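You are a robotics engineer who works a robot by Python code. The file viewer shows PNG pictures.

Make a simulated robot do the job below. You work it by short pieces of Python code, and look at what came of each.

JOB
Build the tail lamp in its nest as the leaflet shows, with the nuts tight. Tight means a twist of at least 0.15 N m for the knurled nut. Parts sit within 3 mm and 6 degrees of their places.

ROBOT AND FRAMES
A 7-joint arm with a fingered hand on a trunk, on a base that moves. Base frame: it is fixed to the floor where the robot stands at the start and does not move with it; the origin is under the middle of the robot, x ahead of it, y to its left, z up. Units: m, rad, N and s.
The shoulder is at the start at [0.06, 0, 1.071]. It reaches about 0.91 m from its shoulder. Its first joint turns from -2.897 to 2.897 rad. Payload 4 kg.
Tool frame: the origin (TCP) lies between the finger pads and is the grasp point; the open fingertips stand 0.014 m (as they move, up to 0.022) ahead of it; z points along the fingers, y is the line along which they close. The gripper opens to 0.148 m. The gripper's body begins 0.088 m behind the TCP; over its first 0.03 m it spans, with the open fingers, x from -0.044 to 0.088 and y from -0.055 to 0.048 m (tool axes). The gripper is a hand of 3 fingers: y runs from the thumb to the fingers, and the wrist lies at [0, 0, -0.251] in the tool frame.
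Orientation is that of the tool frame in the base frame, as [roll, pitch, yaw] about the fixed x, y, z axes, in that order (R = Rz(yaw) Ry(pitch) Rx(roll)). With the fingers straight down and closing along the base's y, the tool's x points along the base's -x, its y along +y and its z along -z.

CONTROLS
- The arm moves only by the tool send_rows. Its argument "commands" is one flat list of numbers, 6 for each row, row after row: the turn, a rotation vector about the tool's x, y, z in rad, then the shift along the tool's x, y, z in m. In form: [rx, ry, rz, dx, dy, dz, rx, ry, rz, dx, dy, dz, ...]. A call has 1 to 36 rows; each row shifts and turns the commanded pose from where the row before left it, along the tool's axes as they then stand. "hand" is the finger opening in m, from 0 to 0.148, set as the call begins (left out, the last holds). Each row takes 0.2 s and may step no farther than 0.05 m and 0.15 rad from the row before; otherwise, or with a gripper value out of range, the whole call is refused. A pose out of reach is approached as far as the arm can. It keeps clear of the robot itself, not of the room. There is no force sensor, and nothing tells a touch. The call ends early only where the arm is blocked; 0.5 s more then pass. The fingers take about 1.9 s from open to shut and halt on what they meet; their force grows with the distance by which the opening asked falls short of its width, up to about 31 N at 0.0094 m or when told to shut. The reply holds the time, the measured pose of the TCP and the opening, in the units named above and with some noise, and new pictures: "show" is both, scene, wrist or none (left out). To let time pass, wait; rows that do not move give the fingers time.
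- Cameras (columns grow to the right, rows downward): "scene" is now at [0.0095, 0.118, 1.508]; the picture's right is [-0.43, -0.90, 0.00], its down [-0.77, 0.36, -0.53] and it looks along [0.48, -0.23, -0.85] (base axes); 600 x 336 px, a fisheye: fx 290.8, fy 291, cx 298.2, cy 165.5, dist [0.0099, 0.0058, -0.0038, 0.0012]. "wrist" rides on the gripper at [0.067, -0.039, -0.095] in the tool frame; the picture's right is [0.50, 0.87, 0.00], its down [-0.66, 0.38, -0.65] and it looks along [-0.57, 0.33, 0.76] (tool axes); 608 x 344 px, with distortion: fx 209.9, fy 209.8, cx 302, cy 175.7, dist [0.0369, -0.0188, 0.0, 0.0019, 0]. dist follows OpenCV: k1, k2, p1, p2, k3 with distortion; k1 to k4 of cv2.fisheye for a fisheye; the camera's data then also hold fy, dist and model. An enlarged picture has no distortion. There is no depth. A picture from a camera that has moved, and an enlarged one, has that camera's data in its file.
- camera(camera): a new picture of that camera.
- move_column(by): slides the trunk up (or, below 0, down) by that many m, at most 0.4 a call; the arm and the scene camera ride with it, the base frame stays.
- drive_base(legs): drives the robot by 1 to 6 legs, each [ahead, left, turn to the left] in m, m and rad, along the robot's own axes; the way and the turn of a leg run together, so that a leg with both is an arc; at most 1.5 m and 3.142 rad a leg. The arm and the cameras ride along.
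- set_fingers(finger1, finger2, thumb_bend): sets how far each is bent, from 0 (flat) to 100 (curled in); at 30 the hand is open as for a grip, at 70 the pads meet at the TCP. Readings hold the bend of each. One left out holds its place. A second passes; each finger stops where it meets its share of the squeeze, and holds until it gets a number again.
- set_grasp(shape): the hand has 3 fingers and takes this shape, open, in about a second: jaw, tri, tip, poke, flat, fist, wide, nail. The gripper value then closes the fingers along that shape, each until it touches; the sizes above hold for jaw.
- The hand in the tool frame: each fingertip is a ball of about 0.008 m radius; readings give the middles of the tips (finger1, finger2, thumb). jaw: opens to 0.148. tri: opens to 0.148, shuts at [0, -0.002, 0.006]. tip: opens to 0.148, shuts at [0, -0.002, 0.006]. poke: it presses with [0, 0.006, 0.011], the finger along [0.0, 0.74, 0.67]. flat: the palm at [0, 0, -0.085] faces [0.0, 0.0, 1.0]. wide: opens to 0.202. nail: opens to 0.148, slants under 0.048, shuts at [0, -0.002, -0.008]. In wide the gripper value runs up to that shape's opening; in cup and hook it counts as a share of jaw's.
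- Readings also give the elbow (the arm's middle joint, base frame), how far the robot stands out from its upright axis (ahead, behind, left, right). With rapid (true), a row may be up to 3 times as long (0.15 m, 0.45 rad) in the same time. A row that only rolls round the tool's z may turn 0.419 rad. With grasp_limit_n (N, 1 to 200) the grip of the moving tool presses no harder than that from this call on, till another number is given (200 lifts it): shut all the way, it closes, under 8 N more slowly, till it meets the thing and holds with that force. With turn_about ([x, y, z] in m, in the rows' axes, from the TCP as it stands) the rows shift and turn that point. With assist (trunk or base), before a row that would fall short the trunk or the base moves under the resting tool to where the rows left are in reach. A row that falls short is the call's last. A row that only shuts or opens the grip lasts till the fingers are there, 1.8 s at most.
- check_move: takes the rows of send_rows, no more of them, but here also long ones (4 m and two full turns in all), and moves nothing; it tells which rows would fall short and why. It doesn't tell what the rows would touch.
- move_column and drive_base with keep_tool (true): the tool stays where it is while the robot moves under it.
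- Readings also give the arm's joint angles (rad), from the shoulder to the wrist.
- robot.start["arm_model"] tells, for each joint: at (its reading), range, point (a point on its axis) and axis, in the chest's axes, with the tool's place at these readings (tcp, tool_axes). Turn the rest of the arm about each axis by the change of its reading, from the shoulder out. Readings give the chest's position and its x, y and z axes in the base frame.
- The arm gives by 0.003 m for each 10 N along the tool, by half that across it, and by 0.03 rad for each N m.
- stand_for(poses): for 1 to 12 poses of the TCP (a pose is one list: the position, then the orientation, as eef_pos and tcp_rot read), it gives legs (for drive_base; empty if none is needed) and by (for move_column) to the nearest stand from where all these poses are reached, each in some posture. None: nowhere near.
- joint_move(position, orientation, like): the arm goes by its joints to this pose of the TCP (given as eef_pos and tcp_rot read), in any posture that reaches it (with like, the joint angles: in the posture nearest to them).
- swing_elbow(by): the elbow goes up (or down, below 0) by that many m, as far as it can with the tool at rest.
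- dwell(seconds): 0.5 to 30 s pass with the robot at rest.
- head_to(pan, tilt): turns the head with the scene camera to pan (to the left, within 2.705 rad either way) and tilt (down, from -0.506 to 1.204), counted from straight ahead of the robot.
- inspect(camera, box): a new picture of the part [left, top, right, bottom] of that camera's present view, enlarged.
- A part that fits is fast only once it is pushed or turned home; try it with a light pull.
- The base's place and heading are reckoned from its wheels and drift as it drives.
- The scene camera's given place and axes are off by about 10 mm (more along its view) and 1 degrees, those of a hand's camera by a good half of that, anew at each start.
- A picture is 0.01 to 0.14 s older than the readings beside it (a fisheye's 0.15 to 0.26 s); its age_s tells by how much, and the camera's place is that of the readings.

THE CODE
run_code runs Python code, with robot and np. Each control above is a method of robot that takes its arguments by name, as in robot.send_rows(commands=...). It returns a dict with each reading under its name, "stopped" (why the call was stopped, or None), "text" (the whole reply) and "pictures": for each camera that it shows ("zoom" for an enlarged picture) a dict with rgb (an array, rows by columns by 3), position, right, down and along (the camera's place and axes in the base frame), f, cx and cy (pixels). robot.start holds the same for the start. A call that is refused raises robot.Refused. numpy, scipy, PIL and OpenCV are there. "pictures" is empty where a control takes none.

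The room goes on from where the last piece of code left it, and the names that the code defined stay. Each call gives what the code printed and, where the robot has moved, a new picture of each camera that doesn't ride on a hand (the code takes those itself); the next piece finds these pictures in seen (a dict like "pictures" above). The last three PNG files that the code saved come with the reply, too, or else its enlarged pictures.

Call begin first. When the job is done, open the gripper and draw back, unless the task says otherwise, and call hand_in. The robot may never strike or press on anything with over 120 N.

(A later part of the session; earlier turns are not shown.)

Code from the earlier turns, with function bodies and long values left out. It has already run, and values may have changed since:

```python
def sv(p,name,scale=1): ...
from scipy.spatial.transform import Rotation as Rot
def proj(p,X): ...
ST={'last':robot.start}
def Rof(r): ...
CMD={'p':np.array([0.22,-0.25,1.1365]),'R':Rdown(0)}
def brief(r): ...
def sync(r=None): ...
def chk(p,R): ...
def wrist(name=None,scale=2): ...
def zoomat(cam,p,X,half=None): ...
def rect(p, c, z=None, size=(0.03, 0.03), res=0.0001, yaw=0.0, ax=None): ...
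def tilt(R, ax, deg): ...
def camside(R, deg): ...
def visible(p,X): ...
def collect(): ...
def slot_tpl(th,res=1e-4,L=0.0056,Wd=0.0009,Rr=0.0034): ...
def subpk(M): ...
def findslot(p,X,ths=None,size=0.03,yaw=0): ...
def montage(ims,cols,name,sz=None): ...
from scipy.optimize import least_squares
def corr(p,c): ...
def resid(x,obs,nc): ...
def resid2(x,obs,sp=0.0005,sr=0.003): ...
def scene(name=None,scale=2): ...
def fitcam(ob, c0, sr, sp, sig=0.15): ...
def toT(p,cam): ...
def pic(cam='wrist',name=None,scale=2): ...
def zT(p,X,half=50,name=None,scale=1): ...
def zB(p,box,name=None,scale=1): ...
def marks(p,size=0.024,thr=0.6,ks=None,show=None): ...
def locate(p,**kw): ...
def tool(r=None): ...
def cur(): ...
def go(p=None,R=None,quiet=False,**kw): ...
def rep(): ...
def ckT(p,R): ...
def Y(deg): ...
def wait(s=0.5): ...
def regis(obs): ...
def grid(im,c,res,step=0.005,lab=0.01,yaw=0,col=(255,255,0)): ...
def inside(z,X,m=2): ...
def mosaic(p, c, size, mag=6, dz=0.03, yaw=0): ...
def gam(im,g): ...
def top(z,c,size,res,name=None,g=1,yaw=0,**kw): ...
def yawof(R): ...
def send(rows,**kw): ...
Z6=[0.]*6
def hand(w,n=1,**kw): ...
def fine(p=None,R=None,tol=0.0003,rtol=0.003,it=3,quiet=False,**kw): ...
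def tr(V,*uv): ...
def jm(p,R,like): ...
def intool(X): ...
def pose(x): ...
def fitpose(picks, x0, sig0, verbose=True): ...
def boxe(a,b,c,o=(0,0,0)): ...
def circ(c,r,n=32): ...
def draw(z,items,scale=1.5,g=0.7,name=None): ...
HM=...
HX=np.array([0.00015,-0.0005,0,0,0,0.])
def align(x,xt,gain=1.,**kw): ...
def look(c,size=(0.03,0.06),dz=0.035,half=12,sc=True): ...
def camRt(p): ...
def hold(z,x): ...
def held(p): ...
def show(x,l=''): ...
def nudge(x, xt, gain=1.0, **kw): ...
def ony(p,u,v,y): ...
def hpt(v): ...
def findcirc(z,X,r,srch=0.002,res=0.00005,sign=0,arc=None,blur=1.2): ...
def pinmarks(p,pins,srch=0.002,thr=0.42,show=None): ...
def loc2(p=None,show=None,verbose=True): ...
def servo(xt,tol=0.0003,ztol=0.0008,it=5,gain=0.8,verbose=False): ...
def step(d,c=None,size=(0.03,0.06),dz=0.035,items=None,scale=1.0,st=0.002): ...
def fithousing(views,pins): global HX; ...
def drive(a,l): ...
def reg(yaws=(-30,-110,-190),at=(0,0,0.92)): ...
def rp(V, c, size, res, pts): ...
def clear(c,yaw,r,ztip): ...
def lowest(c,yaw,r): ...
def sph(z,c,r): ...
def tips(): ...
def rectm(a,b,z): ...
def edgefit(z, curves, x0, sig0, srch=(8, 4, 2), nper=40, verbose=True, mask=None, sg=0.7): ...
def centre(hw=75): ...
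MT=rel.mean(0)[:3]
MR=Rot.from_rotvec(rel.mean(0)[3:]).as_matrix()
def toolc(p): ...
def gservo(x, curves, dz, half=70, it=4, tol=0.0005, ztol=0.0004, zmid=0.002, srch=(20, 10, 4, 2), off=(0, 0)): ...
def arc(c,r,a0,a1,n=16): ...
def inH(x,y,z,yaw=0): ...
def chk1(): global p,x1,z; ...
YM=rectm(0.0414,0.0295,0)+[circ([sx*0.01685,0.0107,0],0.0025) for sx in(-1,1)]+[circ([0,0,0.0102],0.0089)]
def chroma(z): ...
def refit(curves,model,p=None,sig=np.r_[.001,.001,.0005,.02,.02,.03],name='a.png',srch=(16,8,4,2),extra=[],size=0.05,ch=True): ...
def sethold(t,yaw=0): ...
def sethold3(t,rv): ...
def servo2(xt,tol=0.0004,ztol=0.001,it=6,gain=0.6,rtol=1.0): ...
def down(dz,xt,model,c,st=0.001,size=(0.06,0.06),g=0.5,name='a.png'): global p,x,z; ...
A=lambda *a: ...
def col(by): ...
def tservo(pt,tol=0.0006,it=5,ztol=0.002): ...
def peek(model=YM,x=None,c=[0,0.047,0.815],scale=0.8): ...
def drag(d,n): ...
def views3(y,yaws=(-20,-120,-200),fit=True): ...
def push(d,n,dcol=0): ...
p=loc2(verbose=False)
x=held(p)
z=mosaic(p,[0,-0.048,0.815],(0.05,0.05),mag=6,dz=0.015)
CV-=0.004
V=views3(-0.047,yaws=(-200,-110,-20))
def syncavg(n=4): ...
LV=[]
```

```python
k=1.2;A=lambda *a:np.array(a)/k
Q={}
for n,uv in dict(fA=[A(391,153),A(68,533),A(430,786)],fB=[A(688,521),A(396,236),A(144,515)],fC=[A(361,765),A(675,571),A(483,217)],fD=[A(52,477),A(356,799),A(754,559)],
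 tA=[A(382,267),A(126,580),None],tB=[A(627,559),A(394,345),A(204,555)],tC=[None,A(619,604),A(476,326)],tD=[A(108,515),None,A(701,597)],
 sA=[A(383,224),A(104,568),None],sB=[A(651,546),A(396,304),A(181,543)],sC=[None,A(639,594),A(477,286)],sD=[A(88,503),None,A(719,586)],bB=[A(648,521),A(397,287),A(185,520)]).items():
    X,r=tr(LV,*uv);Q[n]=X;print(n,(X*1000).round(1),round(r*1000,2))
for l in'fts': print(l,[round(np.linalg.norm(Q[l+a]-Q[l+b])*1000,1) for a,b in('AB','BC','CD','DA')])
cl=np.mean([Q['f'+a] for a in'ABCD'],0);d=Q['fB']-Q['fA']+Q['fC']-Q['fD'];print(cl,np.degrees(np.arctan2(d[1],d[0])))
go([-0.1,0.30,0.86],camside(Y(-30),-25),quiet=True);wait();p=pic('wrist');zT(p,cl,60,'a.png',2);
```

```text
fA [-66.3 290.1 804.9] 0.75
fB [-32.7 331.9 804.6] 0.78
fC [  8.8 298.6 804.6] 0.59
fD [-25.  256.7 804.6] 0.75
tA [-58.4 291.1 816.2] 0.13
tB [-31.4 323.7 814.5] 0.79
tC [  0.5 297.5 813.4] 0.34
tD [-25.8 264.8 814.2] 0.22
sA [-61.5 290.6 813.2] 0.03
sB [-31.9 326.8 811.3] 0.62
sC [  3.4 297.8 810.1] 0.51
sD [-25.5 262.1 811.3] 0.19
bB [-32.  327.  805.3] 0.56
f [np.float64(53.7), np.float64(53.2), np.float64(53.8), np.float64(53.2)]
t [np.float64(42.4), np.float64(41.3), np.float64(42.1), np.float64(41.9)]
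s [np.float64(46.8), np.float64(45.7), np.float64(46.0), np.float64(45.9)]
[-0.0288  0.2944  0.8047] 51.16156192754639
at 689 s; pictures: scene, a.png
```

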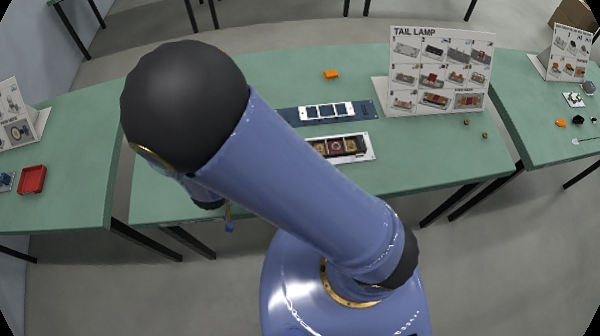

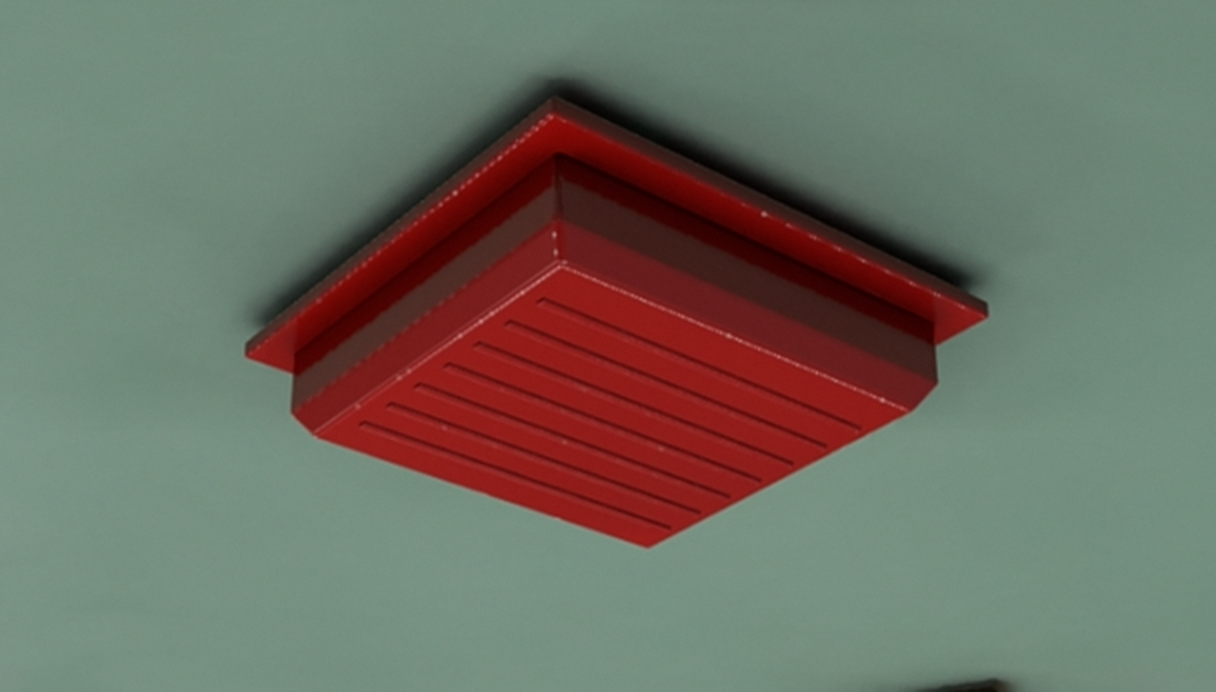

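```python
def lensm(a,b):  # flange a (x) by b (y); origin in the middle of the flange's top
    return rectm(a,b,0)+rectm(a,b,-.0015)+rectm(a-.0075,b-.0075,.0065)+rectm(a-.0117,b-.0117,.0097)
LR=lensm(.0533,.0538)
def fingers(f,t):
    r=robot.set_fingers(finger1=f,finger2=f,thumb_bend=t);ST['last']=r;r=wait(0.7);print(r['bend'],r['fingertips']);return r
xl=np.r_[-0.0288,0.2944,0.8048,0,0,np.radians(-38.8)]
def gpose(xl,off,dz):
    R,t=pose(xl);return t+R@[off,0,0]+[0,0,dz],Y(-90+np.degrees(xl[5]))
go([-0.04,0.29,0.89],Y(-30),quiet=True)
go(*gpose(xl,0.0225,0.06));send([Z6],grasp_limit_n=8);fingers(63,40)
go(*gpose(xl,0.0225,0.032));wait()
p=pic();z=mosaic(p,xl[:3],(0.08,0.08),mag=5,dz=0.03)
draw(z,[(LR,xl,(0,255,0)),([sph(z,t,0.008) for t in tips()],np.zeros(6),(0,255,255))],scale=1.2,name='a.png');
```

```text
t 693.6 T [-0.0104  0.2824  0.865 ] err [0.8 2.1 0.2] rot [-1.  4. -2.] w 0.1463 bend [30.0, 30.0, 31.0] j7 1.34
[49.0, 49.0, 37.0] [[0.0396, 0.0228, 0.0126], [-0.0383, 0.0218, 0.0115], [0.0006, -0.0745, 0.0061]]
t 696.6 T [-0.0118  0.2804  0.8374] err [-0.6  0.1  0.6] rot [-1.  2.  2.] w 0.0693 bend [57.0, 57.0, 41.0] j7 1.342
at 697 s; pictures: scene, a.png
```

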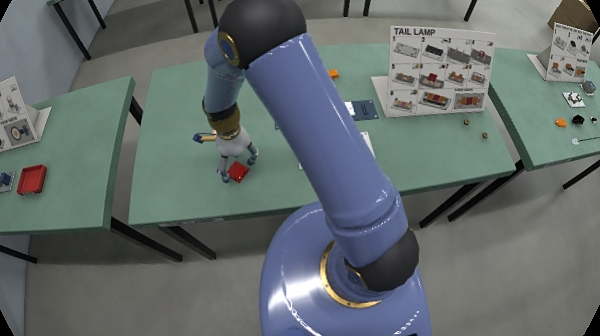

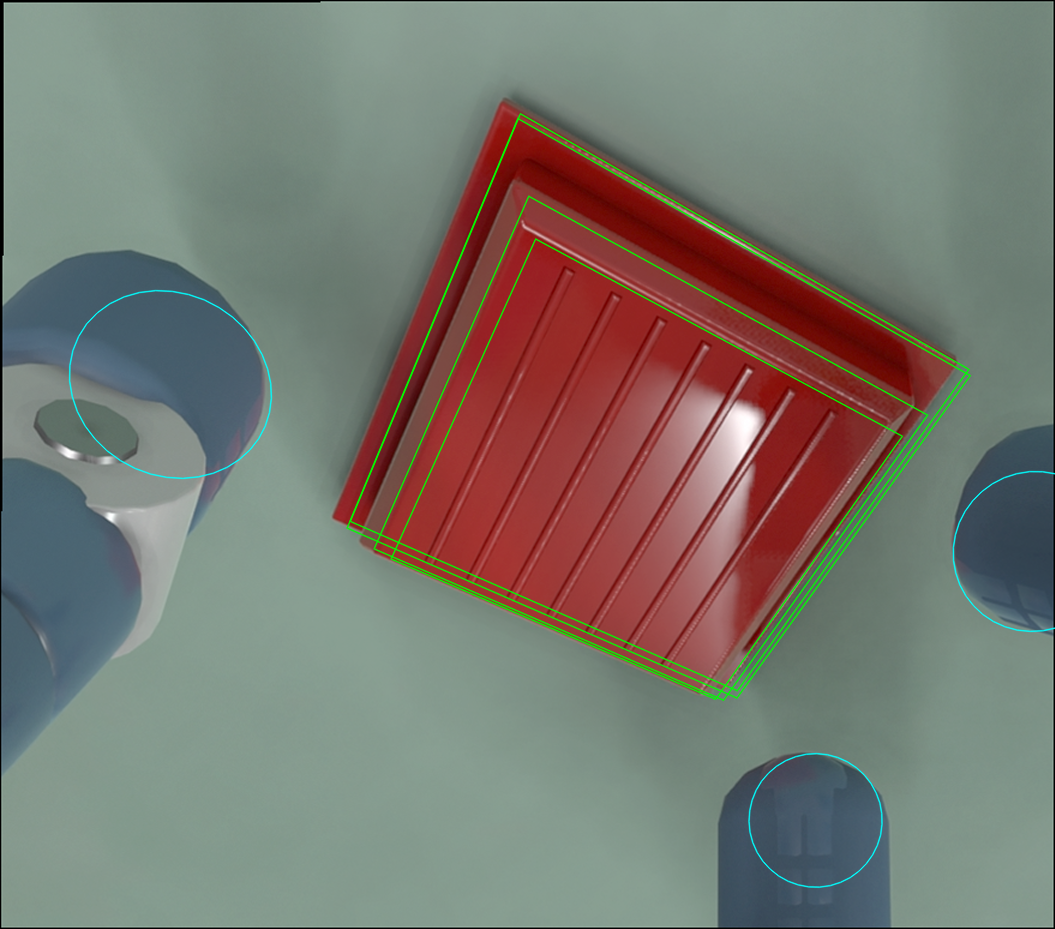

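```python
import inspect as _ins
r=robot.dwell(seconds=1.0)
print(r['text'])
```

```text
t: 698.1
eef_pos: [0.5461, 0.147, 0.8372]
tcp_rot: [-3.14, 0.002, 0.682]
gripper_width: 0.0628
shape: fingers
bend: [63.0, 63.0, 41.0]
fingertips: [[0.019, 0.01, 0.0062], [-0.0183, 0.011, 0.0053], [0.0005, -0.0655, 0.0057]]
joint angles: [-0.539, 0.728, 0.063, 1.943, -0.089, 0.475, 1.342]
elbow: [0.3828, 0.0713, 1.3623]
trunk travel left (down, up): [-0.568, 0.022]
robot x, y, heading: [0.0892, 0.0039, -0.21]
stands out: [0.479, 0.354, 0.348, 0.286]
chest position: [0.0876, -0.0001, 1.1334]
chest axes: [[0.9774, -0.2112, -0.0001], [0.2112, 0.9774, -0.0001], [0.0001, 0.0001, 1.0]]
head pan, tilt: [-0.148, 1.079]
at 698 s; pictures: scene
```

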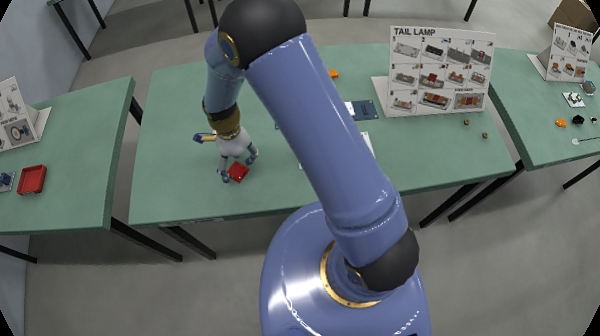

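```python
print(xl, [np.array(c).shape for c in LR])
p=pic('wrist','w.png')
z=zT(p,np.array(xl[:3])+[0,0,0.003],80)
cur_=rectm(0.0533,0.0538,0)
x1=edgefit(chroma(z),cur_,np.array(xl,float),np.r_[.003,.003,.0005,1e-4,1e-4,.1],srch=(20,10,4,2))
draw(z,[(LR,x1,(0,255,0))],scale=1.5,name='a.png')
sv(z,'b.png',1.5)
print(toolc(p)[0],tool()[0],gpose(x1,0.0205,0.0135))
```

```text
[-0.0288  0.2944  0.8048  0.      0.     -0.6772] [(5, 3), (5, 3), (5, 3), (5, 3)]
edge fit [-27.07 294.07 808.19] [ -0.    -0.   -38.91] n 190 med 0.02 in 0.94
[-0.0123  0.2833  0.8387] [-0.0119  0.2806  0.8372] (array([-0.0111,  0.2812,  0.8217]), array([[ 0.6281,  0.7781,  0.    ],
       [ 0.7781, -0.6281,  0.    ],
       [ 0.    ,  0.    , -1.    ]]))
at 698 s; pictures: w.png, a.png, b.png
```

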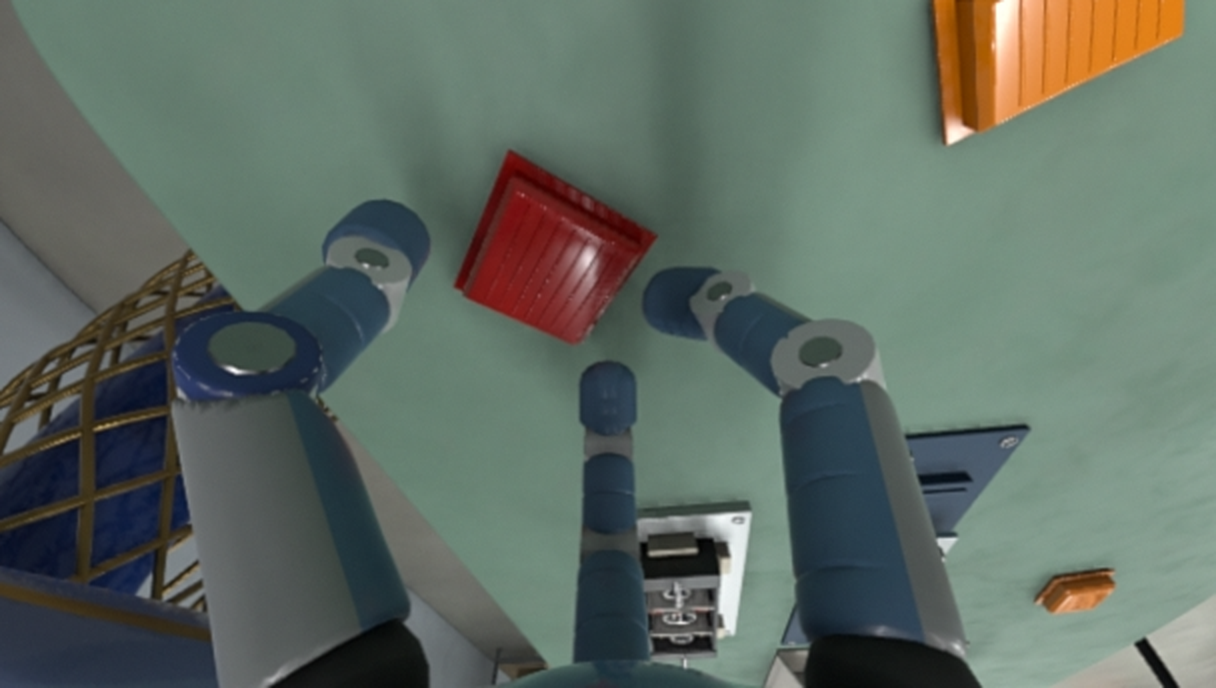

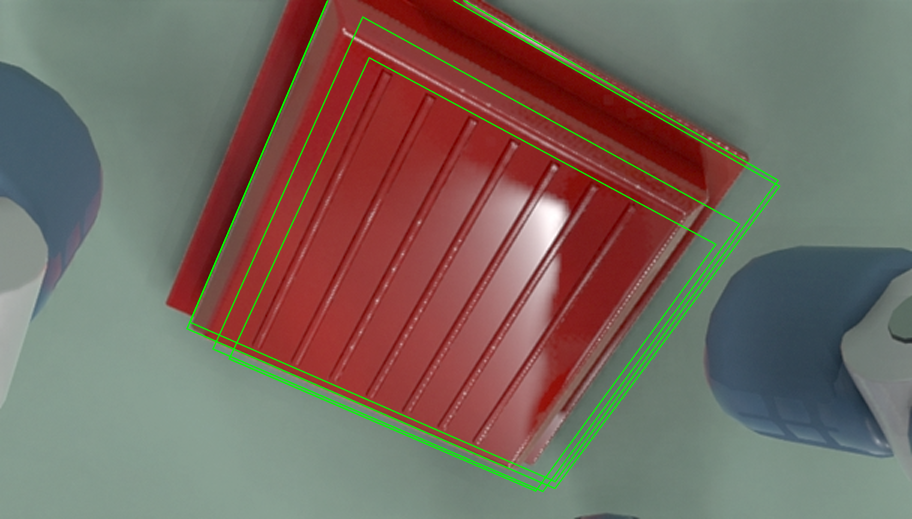

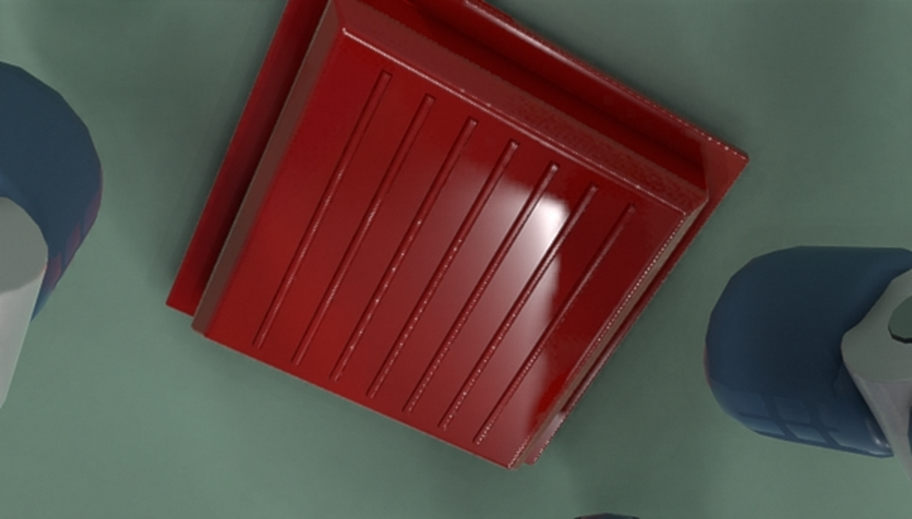

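```python
z=zT(p,np.array(xl[:3])+[0,0,0.003],62)
z=mosaic(p,np.array(xl[:3])+[0,0,0.003],(0.09,0.09),mag=5,dz=0.012)
print(z['rgb'].shape)
draw(z,[(LR,xl,(0,255,0))],scale=1.5,name='a.png')
```

```text
(779, 904, 3)
at 698 s; pictures: a.png
```

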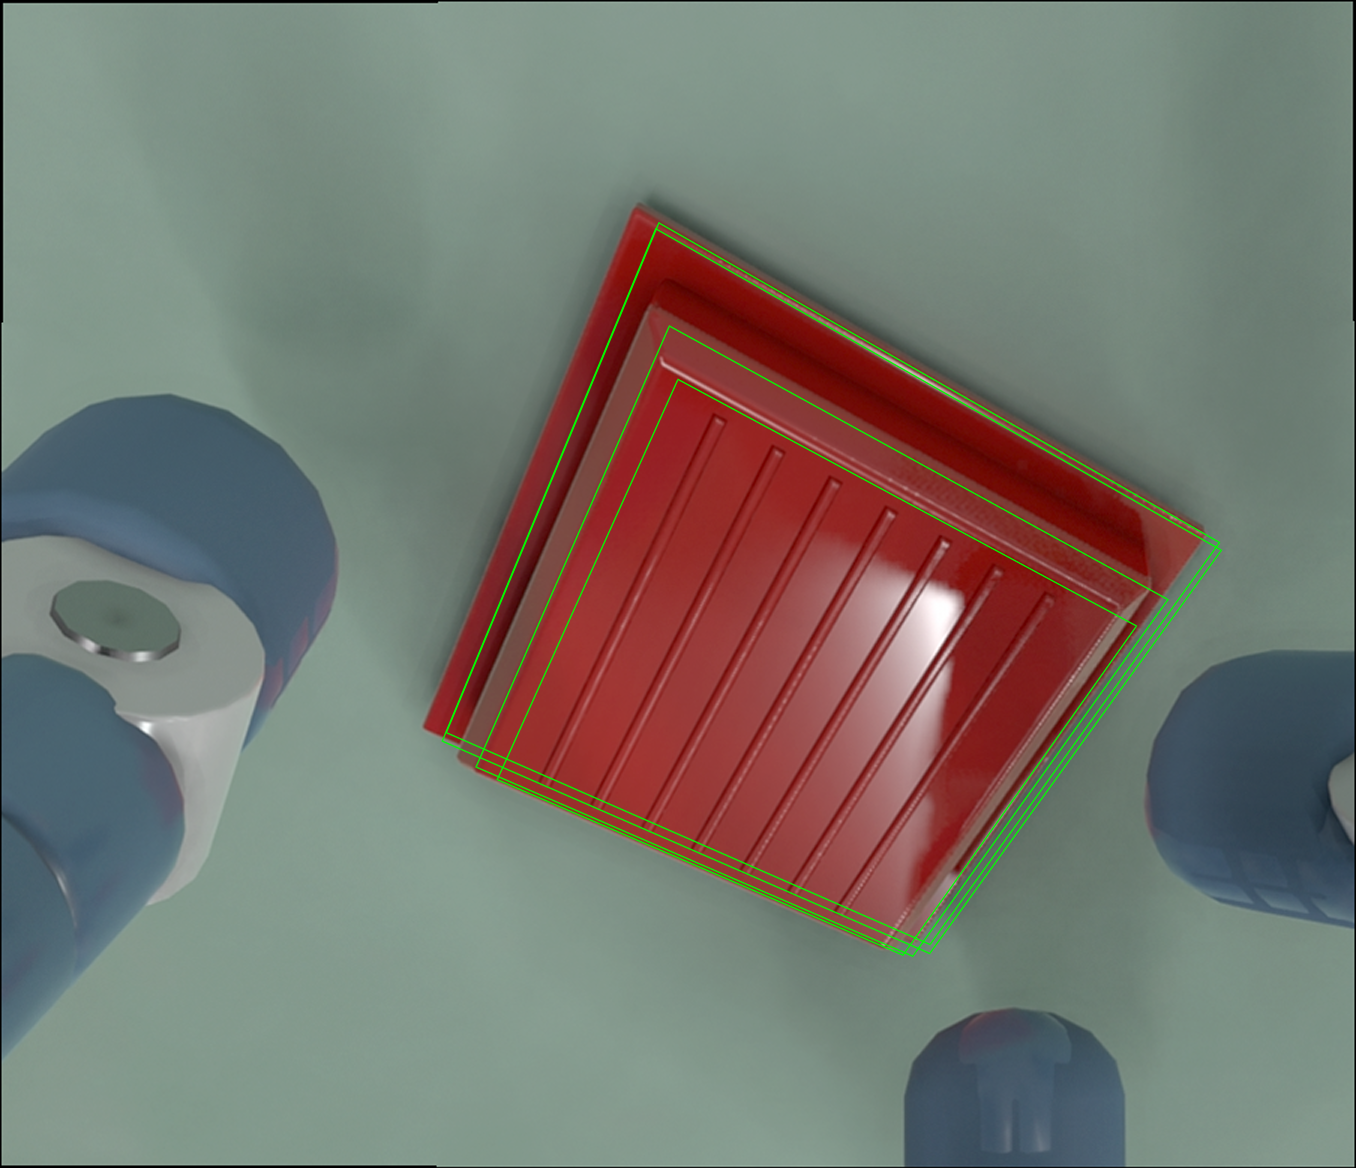

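```python
S=lambda u,v,s=1.5:np.array([(u+.5)/s-.5,(v+.5)/s-.5])
a,b=0.0533/2,0.0538/2;a2,b2=a-.00585,b-.00585
picks=[(z,[-a,b,0],S(637,212),1),(z,[a,b,0],S(1203,529),1),(z,[-a,-b,0],S(424,727),1),(z,[-a2,b2,.0097],S(661,362),1.5),(z,[a2,b2,.0097],S(1118,607),1.5),(z,[a2,-b2,.0097],S(884,946),1.5)]
x1=fitpose(picks,xl,np.r_[.005,.005,.005,1e-4,1e-4,.1])
draw(z,[(LR,x1,(0,255,0))],scale=1.5,name='a.png')
pc,Rc=toolc(p);print(pc,tool()[0],Rc.T@(x1[:3]-pc))
```

```text
pos [-30.13 295.67 803.88] rot deg [ -0.     0.   -38.73] sd [0.08 0.12 0.26] [0.01 0.01 0.11] res [-1.2 -1.1  0.4  3.   1.5 -0.4 -1.7 -0.6 -0.   0.7  1.6 -2.5]
[-0.0123  0.2833  0.8387] [-0.0119  0.2806  0.8372] [-0.0015 -0.0216  0.0348]
at 698 s; pictures: a.png
```

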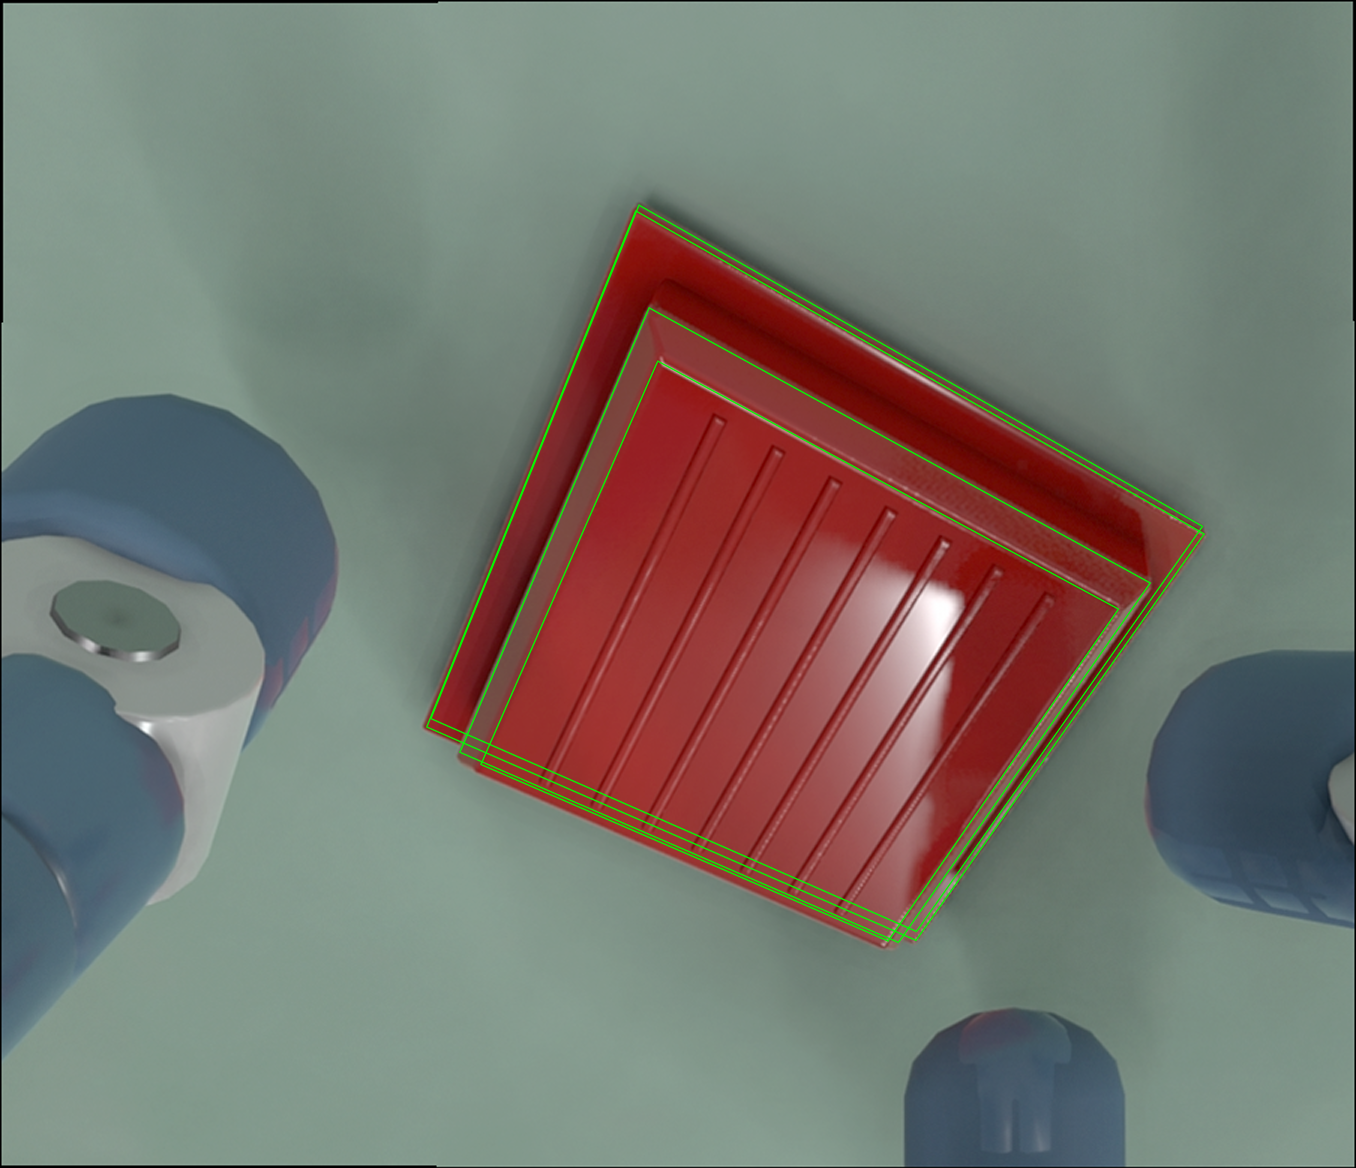

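```python
def avgtool(n=8):
    P=[];
    for i in range(n):
        wait(0.5);P.append(tool()[0])
    return np.mean(P,0),np.std(P,0)
print(avgtool(6))
print(np.mean([toolc(pic())[0] for i in range(5)],0))
go(cur()[0]+Rc@[-0.0017,0,0],quiet=True,step=0.003);wait(0.6)
col(-0.012)
print(avgtool(4))
p=pic();z=mosaic(p,x1[:3]+[0,0,0.003],(0.09,0.09),mag=5,dz=0.012)
draw(z,[(LR,x1,(0,255,0))],scale=1.2,name='a.png')
```

```text
(array([-0.0118,  0.2805,  0.8372]), array([0.0001, 0.    , 0.    ]))
[-0.0122  0.2834  0.8387]
(array([-0.0127,  0.2793,  0.826 ]), array([0., 0., 0.]))
at 706 s; pictures: scene, a.png
```

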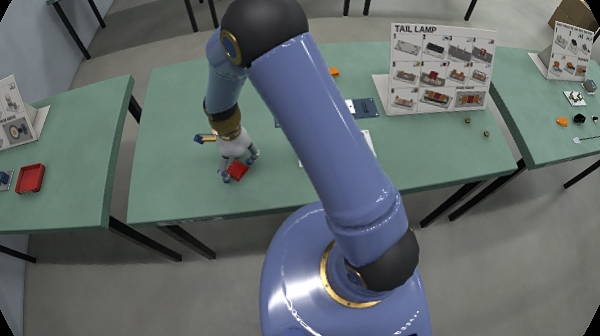

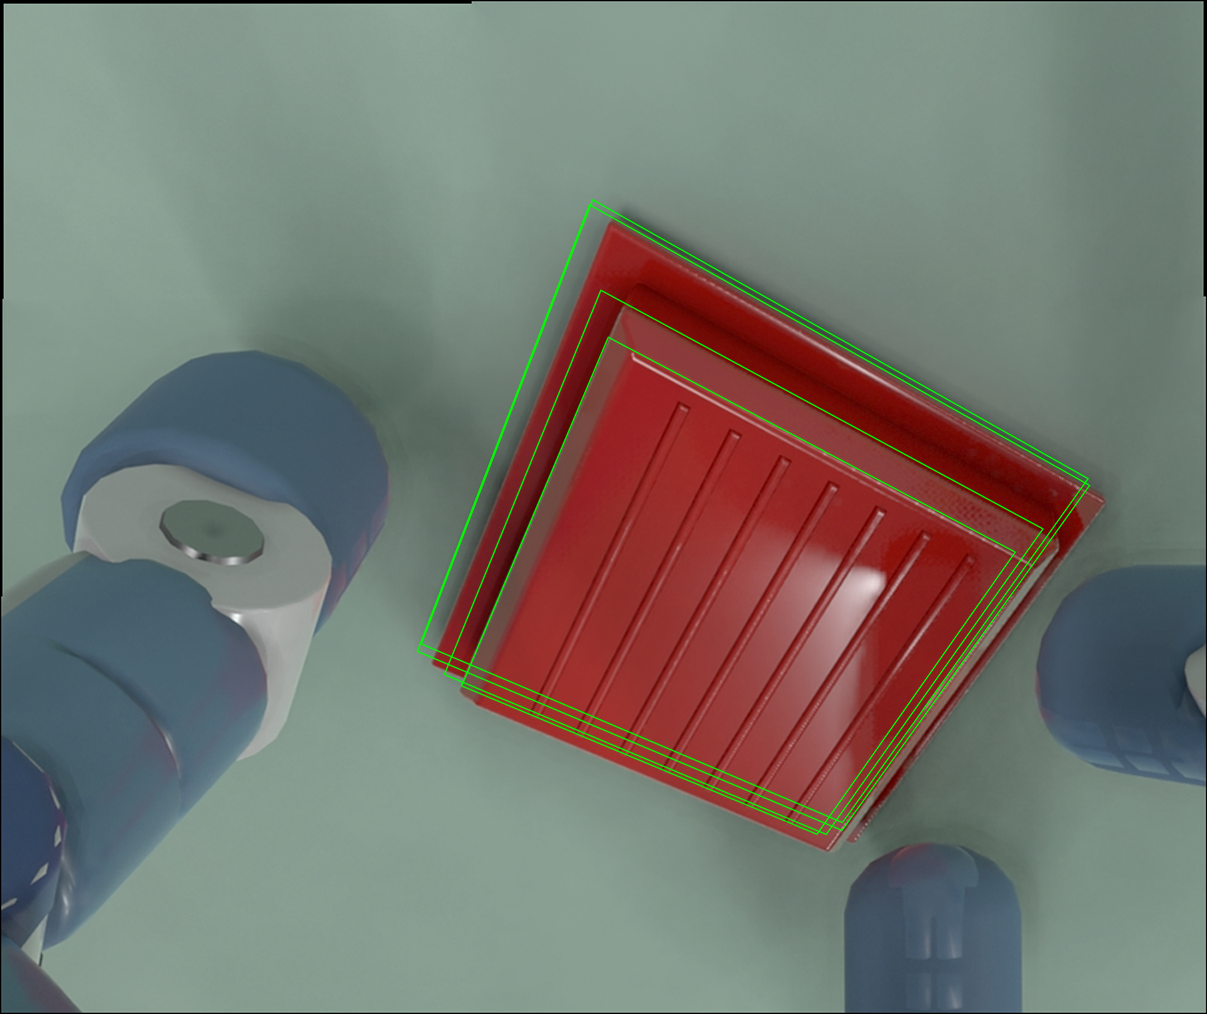

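```python
picks=[(z,[-a,b,0],S(610,226,1.2),1),(z,[a,b,0],S(1104,500,1.2),1),(z,[-a,-b,0],S(433,663,1.2),1),(z,[a,-b,0],S(856,842,1.2),1),(z,[-a2,b2,.0097],S(633,357,1.2),1.5),(z,[a2,b2,.0097],S(1031,565,1.2),1.5)]
x1=fitpose(picks,xl,np.r_[.005,.005,.005,1e-4,1e-4,.1])
draw(z,[(LR,x1,(0,255,0))],scale=1.2,name='a.png')
pc,Rc=toolc(p);print(pc,tool()[0],Rc.T@(x1[:3]-pc))
print(MT,MR)
```

```text
pos [-28.74 293.8  804.09] rot deg [ -0.     0.   -38.75] sd [0.07 0.11 0.21] [0.01 0.01 0.09] res [ 0.4 -1.1  0.2  0.6  1.5  0.9 -0.7 -1.1 -1.9 -0.3  0.1  1.5]
[-0.0119  0.2799  0.8267] [-0.0127  0.2793  0.826 ] [ 0.0003 -0.0218  0.0226]
[ 0.0714 -0.0426 -0.0979] [[ 0.5003 -0.6553 -0.566 ]
 [ 0.8659  0.3768  0.3291]
 [-0.0024 -0.6547  0.7559]]
at 706 s; pictures: a.png
```

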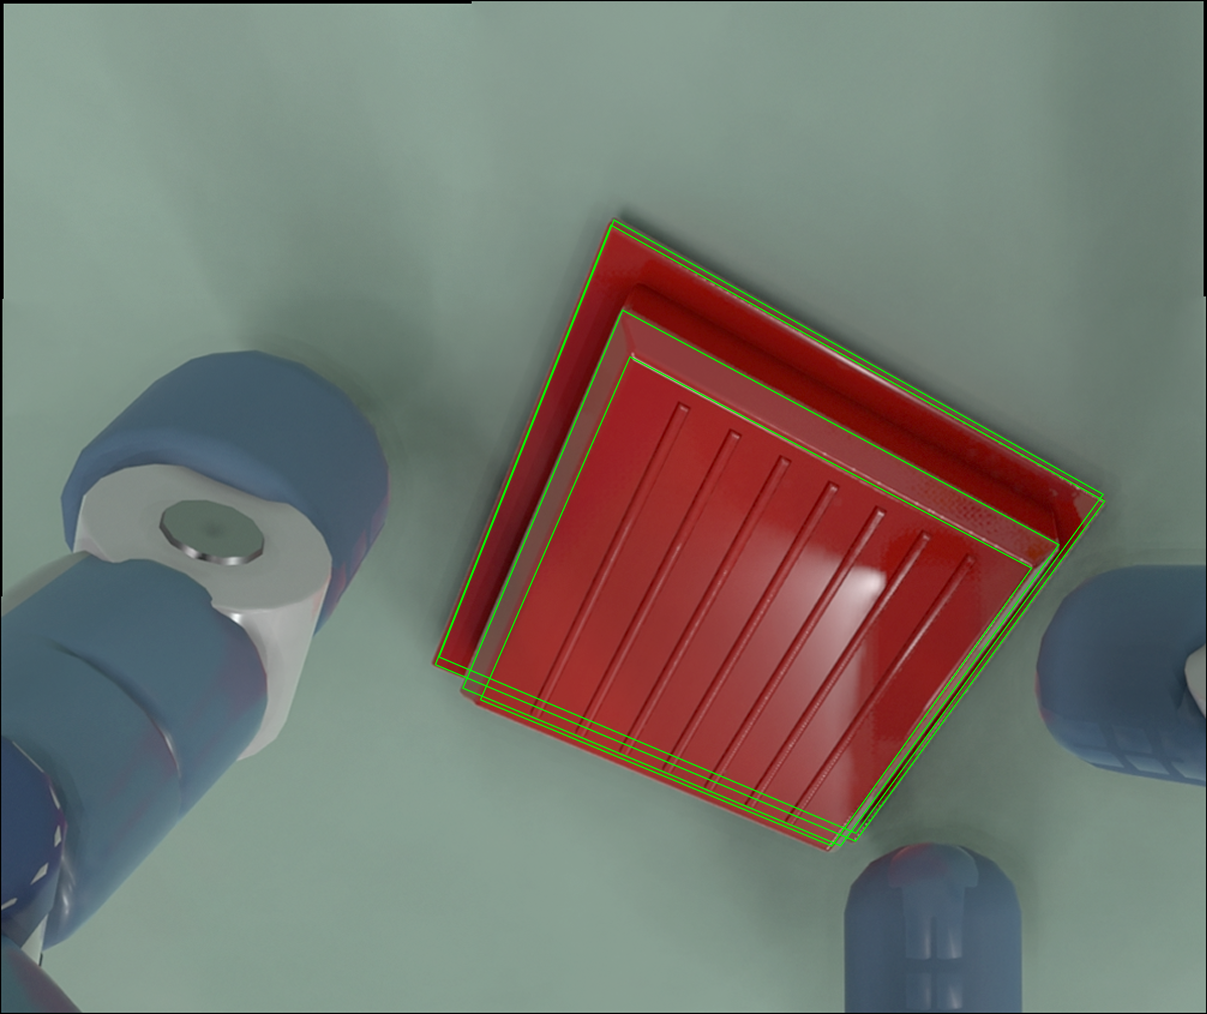

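```python
col(-0.0083);rep()
r=robot.set_fingers(thumb_bend=56);ST['last']=r;print(r['bend'],r['fingertips'])
for i in range(2):
    r=wait(0.7);print(r['bend'],r['fingertips'],r['gripper_width'])
p=pic();z=mosaic(p,x1[:3]+[0,0,0.003],(0.09,0.09),mag=5,dz=0.012)
draw(z,[(LR,x1,(0,255,0))],scale=1.2,name='a.png')
```

```text
t 706.8 T [-0.0126  0.2793  0.8178] err [-0.3  0.3  1.3] rot [-1.  2.  2.] w 0.0629 bend [63.0, 63.0, 41.0] j7 1.368
[62.0, 62.0, 51.0] [[0.0177, 0.0132, 0.0076], [-0.0174, 0.0128, 0.006], [0.0002, -0.0455, 0.0068]]
[62.0, 62.0, 50.0] [[0.0173, 0.0131, 0.006], [-0.0177, 0.0131, 0.0068], [0.0003, -0.0452, 0.0059]] 0.0458
[62.0, 62.0, 50.0] [[0.0173, 0.0131, 0.006], [-0.0177, 0.0131, 0.0068], [0.0003, -0.0452, 0.0059]] 0.0458
at 709 s; pictures: scene, a.png
```

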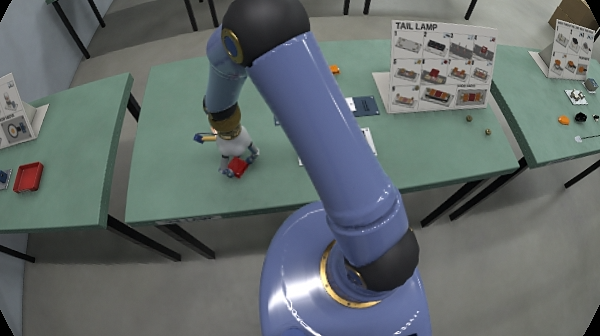

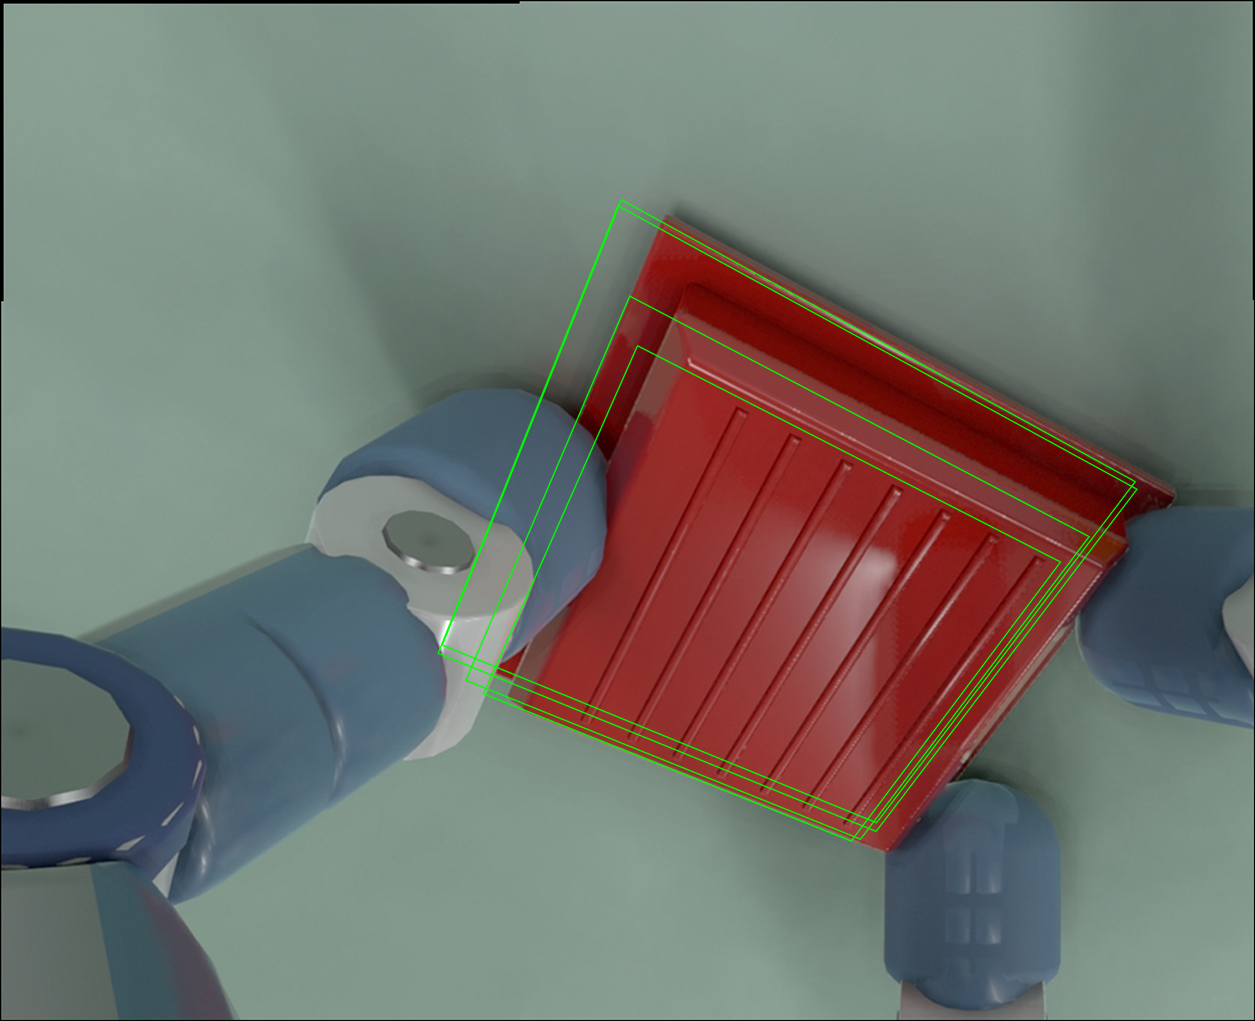

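```python
picks=[(z,[-a,b,0],S(665,221,1.2),1),(z,[a,b,0],S(1176,497,1.2),1),(z,[-a,-b,0],S(494,671,1.2),2),(z,[-a2,b2,.0097],S(689,362,1.2),1.5),(z,[a2,b2,.0097],S(1101,566,1.2),1.5)]
x2=fitpose(picks,x1,np.r_[.005,.005,.001,1e-4,1e-4,.1])
hold(z,x2);pc,Rc=toolc(p);print('in tool',Rc.T@(x2[:3]-pc))
z0=z
col(0.015);rep()
p=pic();x=held(p);z=mosaic(p,x[:3]+[0,0,0.003],(0.09,0.09),mag=5,dz=0.012)
draw(z,[(LR,x,(0,255,0))],scale=1.2,name='a.png');print(ST['last']['fingertips'])
```

```text
pos [-24.74 291.58 803.41] rot deg [ -0.    -0.   -37.82] sd [0.08 0.13 0.25] [0.01 0.01 0.14] res [ 0.7  2.4  0.6 -2.2 -3.5 -2.4 -0.8 -0.2  1.2  1.1]
in tool [ 0.0003 -0.0167  0.0145]
t 710.8 T [-0.0128  0.279   0.8332] err [-0.4  0.1  1.7] rot [-1.  2.  2.] w 0.0458 bend [62.0, 62.0, 50.0] j7 1.361
[[0.0173, 0.0131, 0.006], [-0.0177, 0.0131, 0.0068], [0.0003, -0.0452, 0.0059]]
at 711 s; pictures: scene, a.png
```

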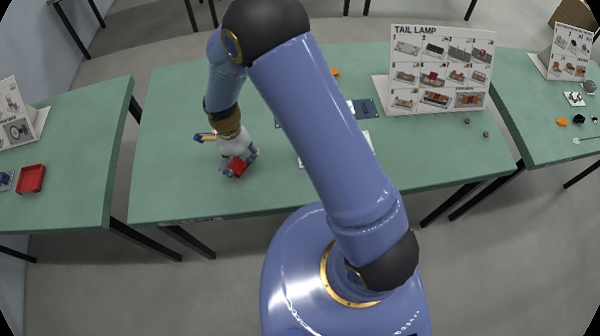

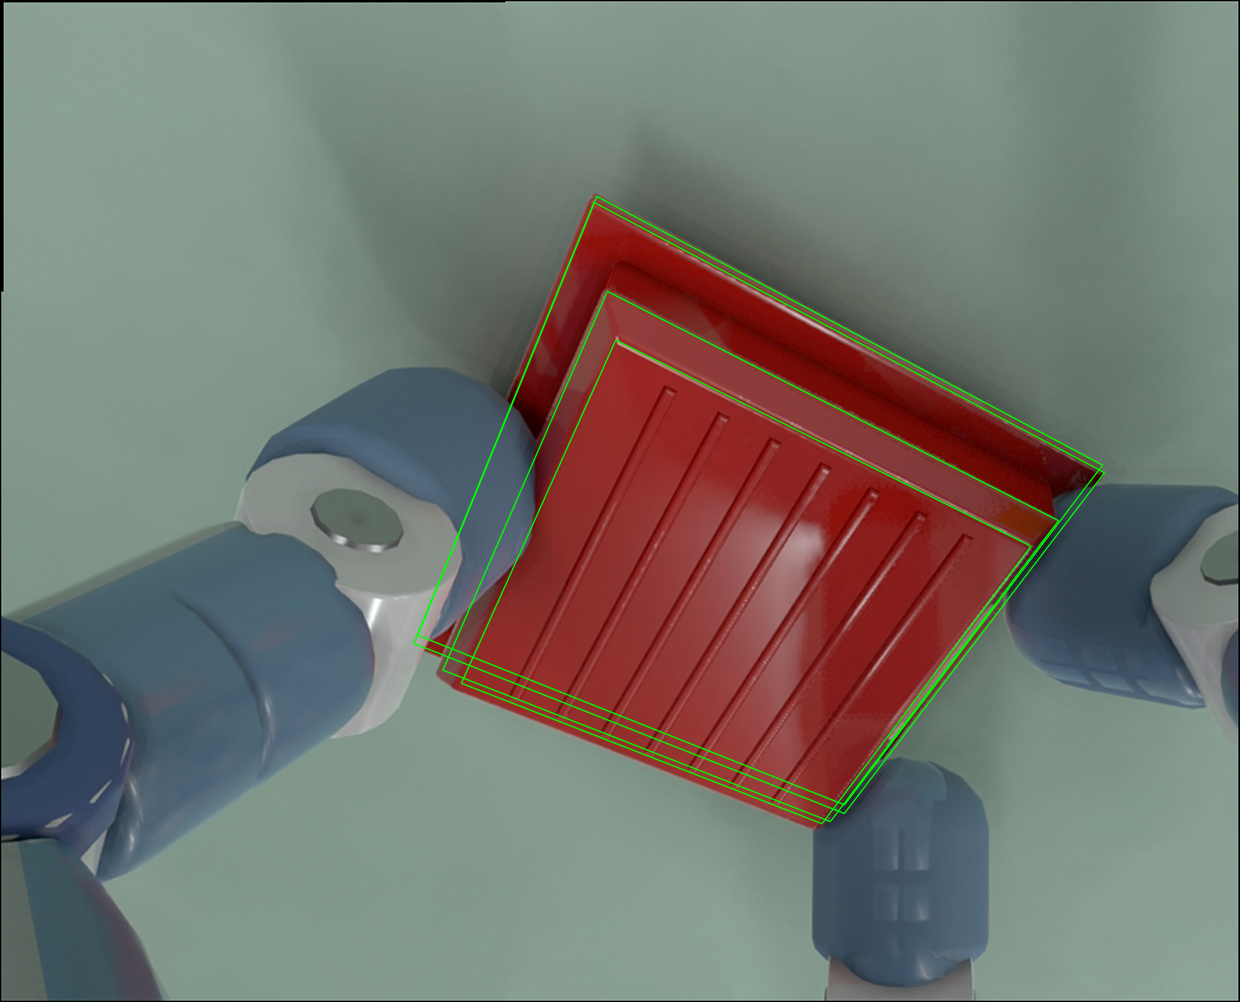

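```python
near=[(671,388),(724,414),(776,439),(826,464),(875,489),(922,513),(968,535)]
far=[(513,697),(559,715),(605,734),(649,752),(693,769),(735,786),(777,803)]
def lensfit(z,x0,cor,near,far,sc,a,b,free=True):
    def f(q):
        R,t=pose(q[:6]);s,L,a2,b2,h=q[6:];o=[]
        for (sx,sy,lev),uv in cor:
            M=[sx*a,sy*b,0] if lev==0 else [sx*a2,sy*b2,h]
            o+=list(proj(z,R@np.array(M)+t)[0]-S(*uv,sc))
        n=len(near)
        for k in range(n):
            for sy,uv in((1,near[k]),(-1,far[k])):
                if uv is None: continue
                o+=list((proj(z,R@np.array([(k-(n-1)/2)*s,sy*L,h+0.0003])+t)[0]-S(*uv,sc))/1.5)
        return np.r_[o,(h-0.0097)/0.0003,(q[:6]-x0)/np.r_[.003,.003,.003,.1,.1,.1]]
    s=least_squares(f,np.r_[x0,0.0052,0.019,a-.00585,b-.00585,0.0097],x_scale=1e-3);sd=np.sqrt(np.diag(np.linalg.inv(s.jac.T@s.jac)))
    print((s.x[:3]*1000).round(2),np.degrees(s.x[3:6]).round(2),(s.x[6:]*1000).round(2),'sd',(sd[:3]*1000).round(2),np.degrees(sd[3:6]).round(2));print(f(s.x).round(1))
    return s.x
cor=[((-1,1,0),(591,202)),((1,1,0),(1104,473)),((-1,-1,0),(423,650)),((-1,1,1),(617,341)),((1,1,1),(1029,546)),((1,-1,1),(814,828))]
q=lensfit(z,x,cor,near,far,1.2,a,b)
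pc,Rc=toolc(p);print('in tool',Rc.T@(q[:3]-pc),np.degrees(Rot.from_matrix(pose(q[:6])[0]).as_euler('xyz')), np.degrees(Rot.from_matrix(Rc).as_euler('xyz')))
draw(z,[(rectm(2*a,2*b,0)+rectm(2*q[8],2*q[9],q[10]),q[:6],(0,255,0))],scale=1.5,name='a.png')
```

```text
[-23.44 289.76 818.29] [ -0.18  -1.13 -37.52] [ 5.01 19.85 20.44 21.44  9.87] sd [0.07 0.13 0.24] [0.29 0.22 0.1 ]
[ 0.8  1.9 -0.6  2.3 -6.1 -5.6  0.1 -0.9 -1.6 -0.8  1.8  0.2 -1.2 -0.8  2.5  1.3 -1.  -0.5  2.6  1.6 -1.  -0.1  2.   1.  -0.7 -0.1  2.   0.8 -0.6
 -0.5  1.5  0.9 -0.  -0.6  1.5  0.8  0.4  0.   1.1  0.5  0.6 -0.  -0.1 -0.  -0.  -0.2  0.1]
in tool [-0.     -0.0167  0.0146] [  0.1936  -1.1064 -37.5244] [179.9952  -0.0032  51.3541]
at 711 s; pictures: a.png
```

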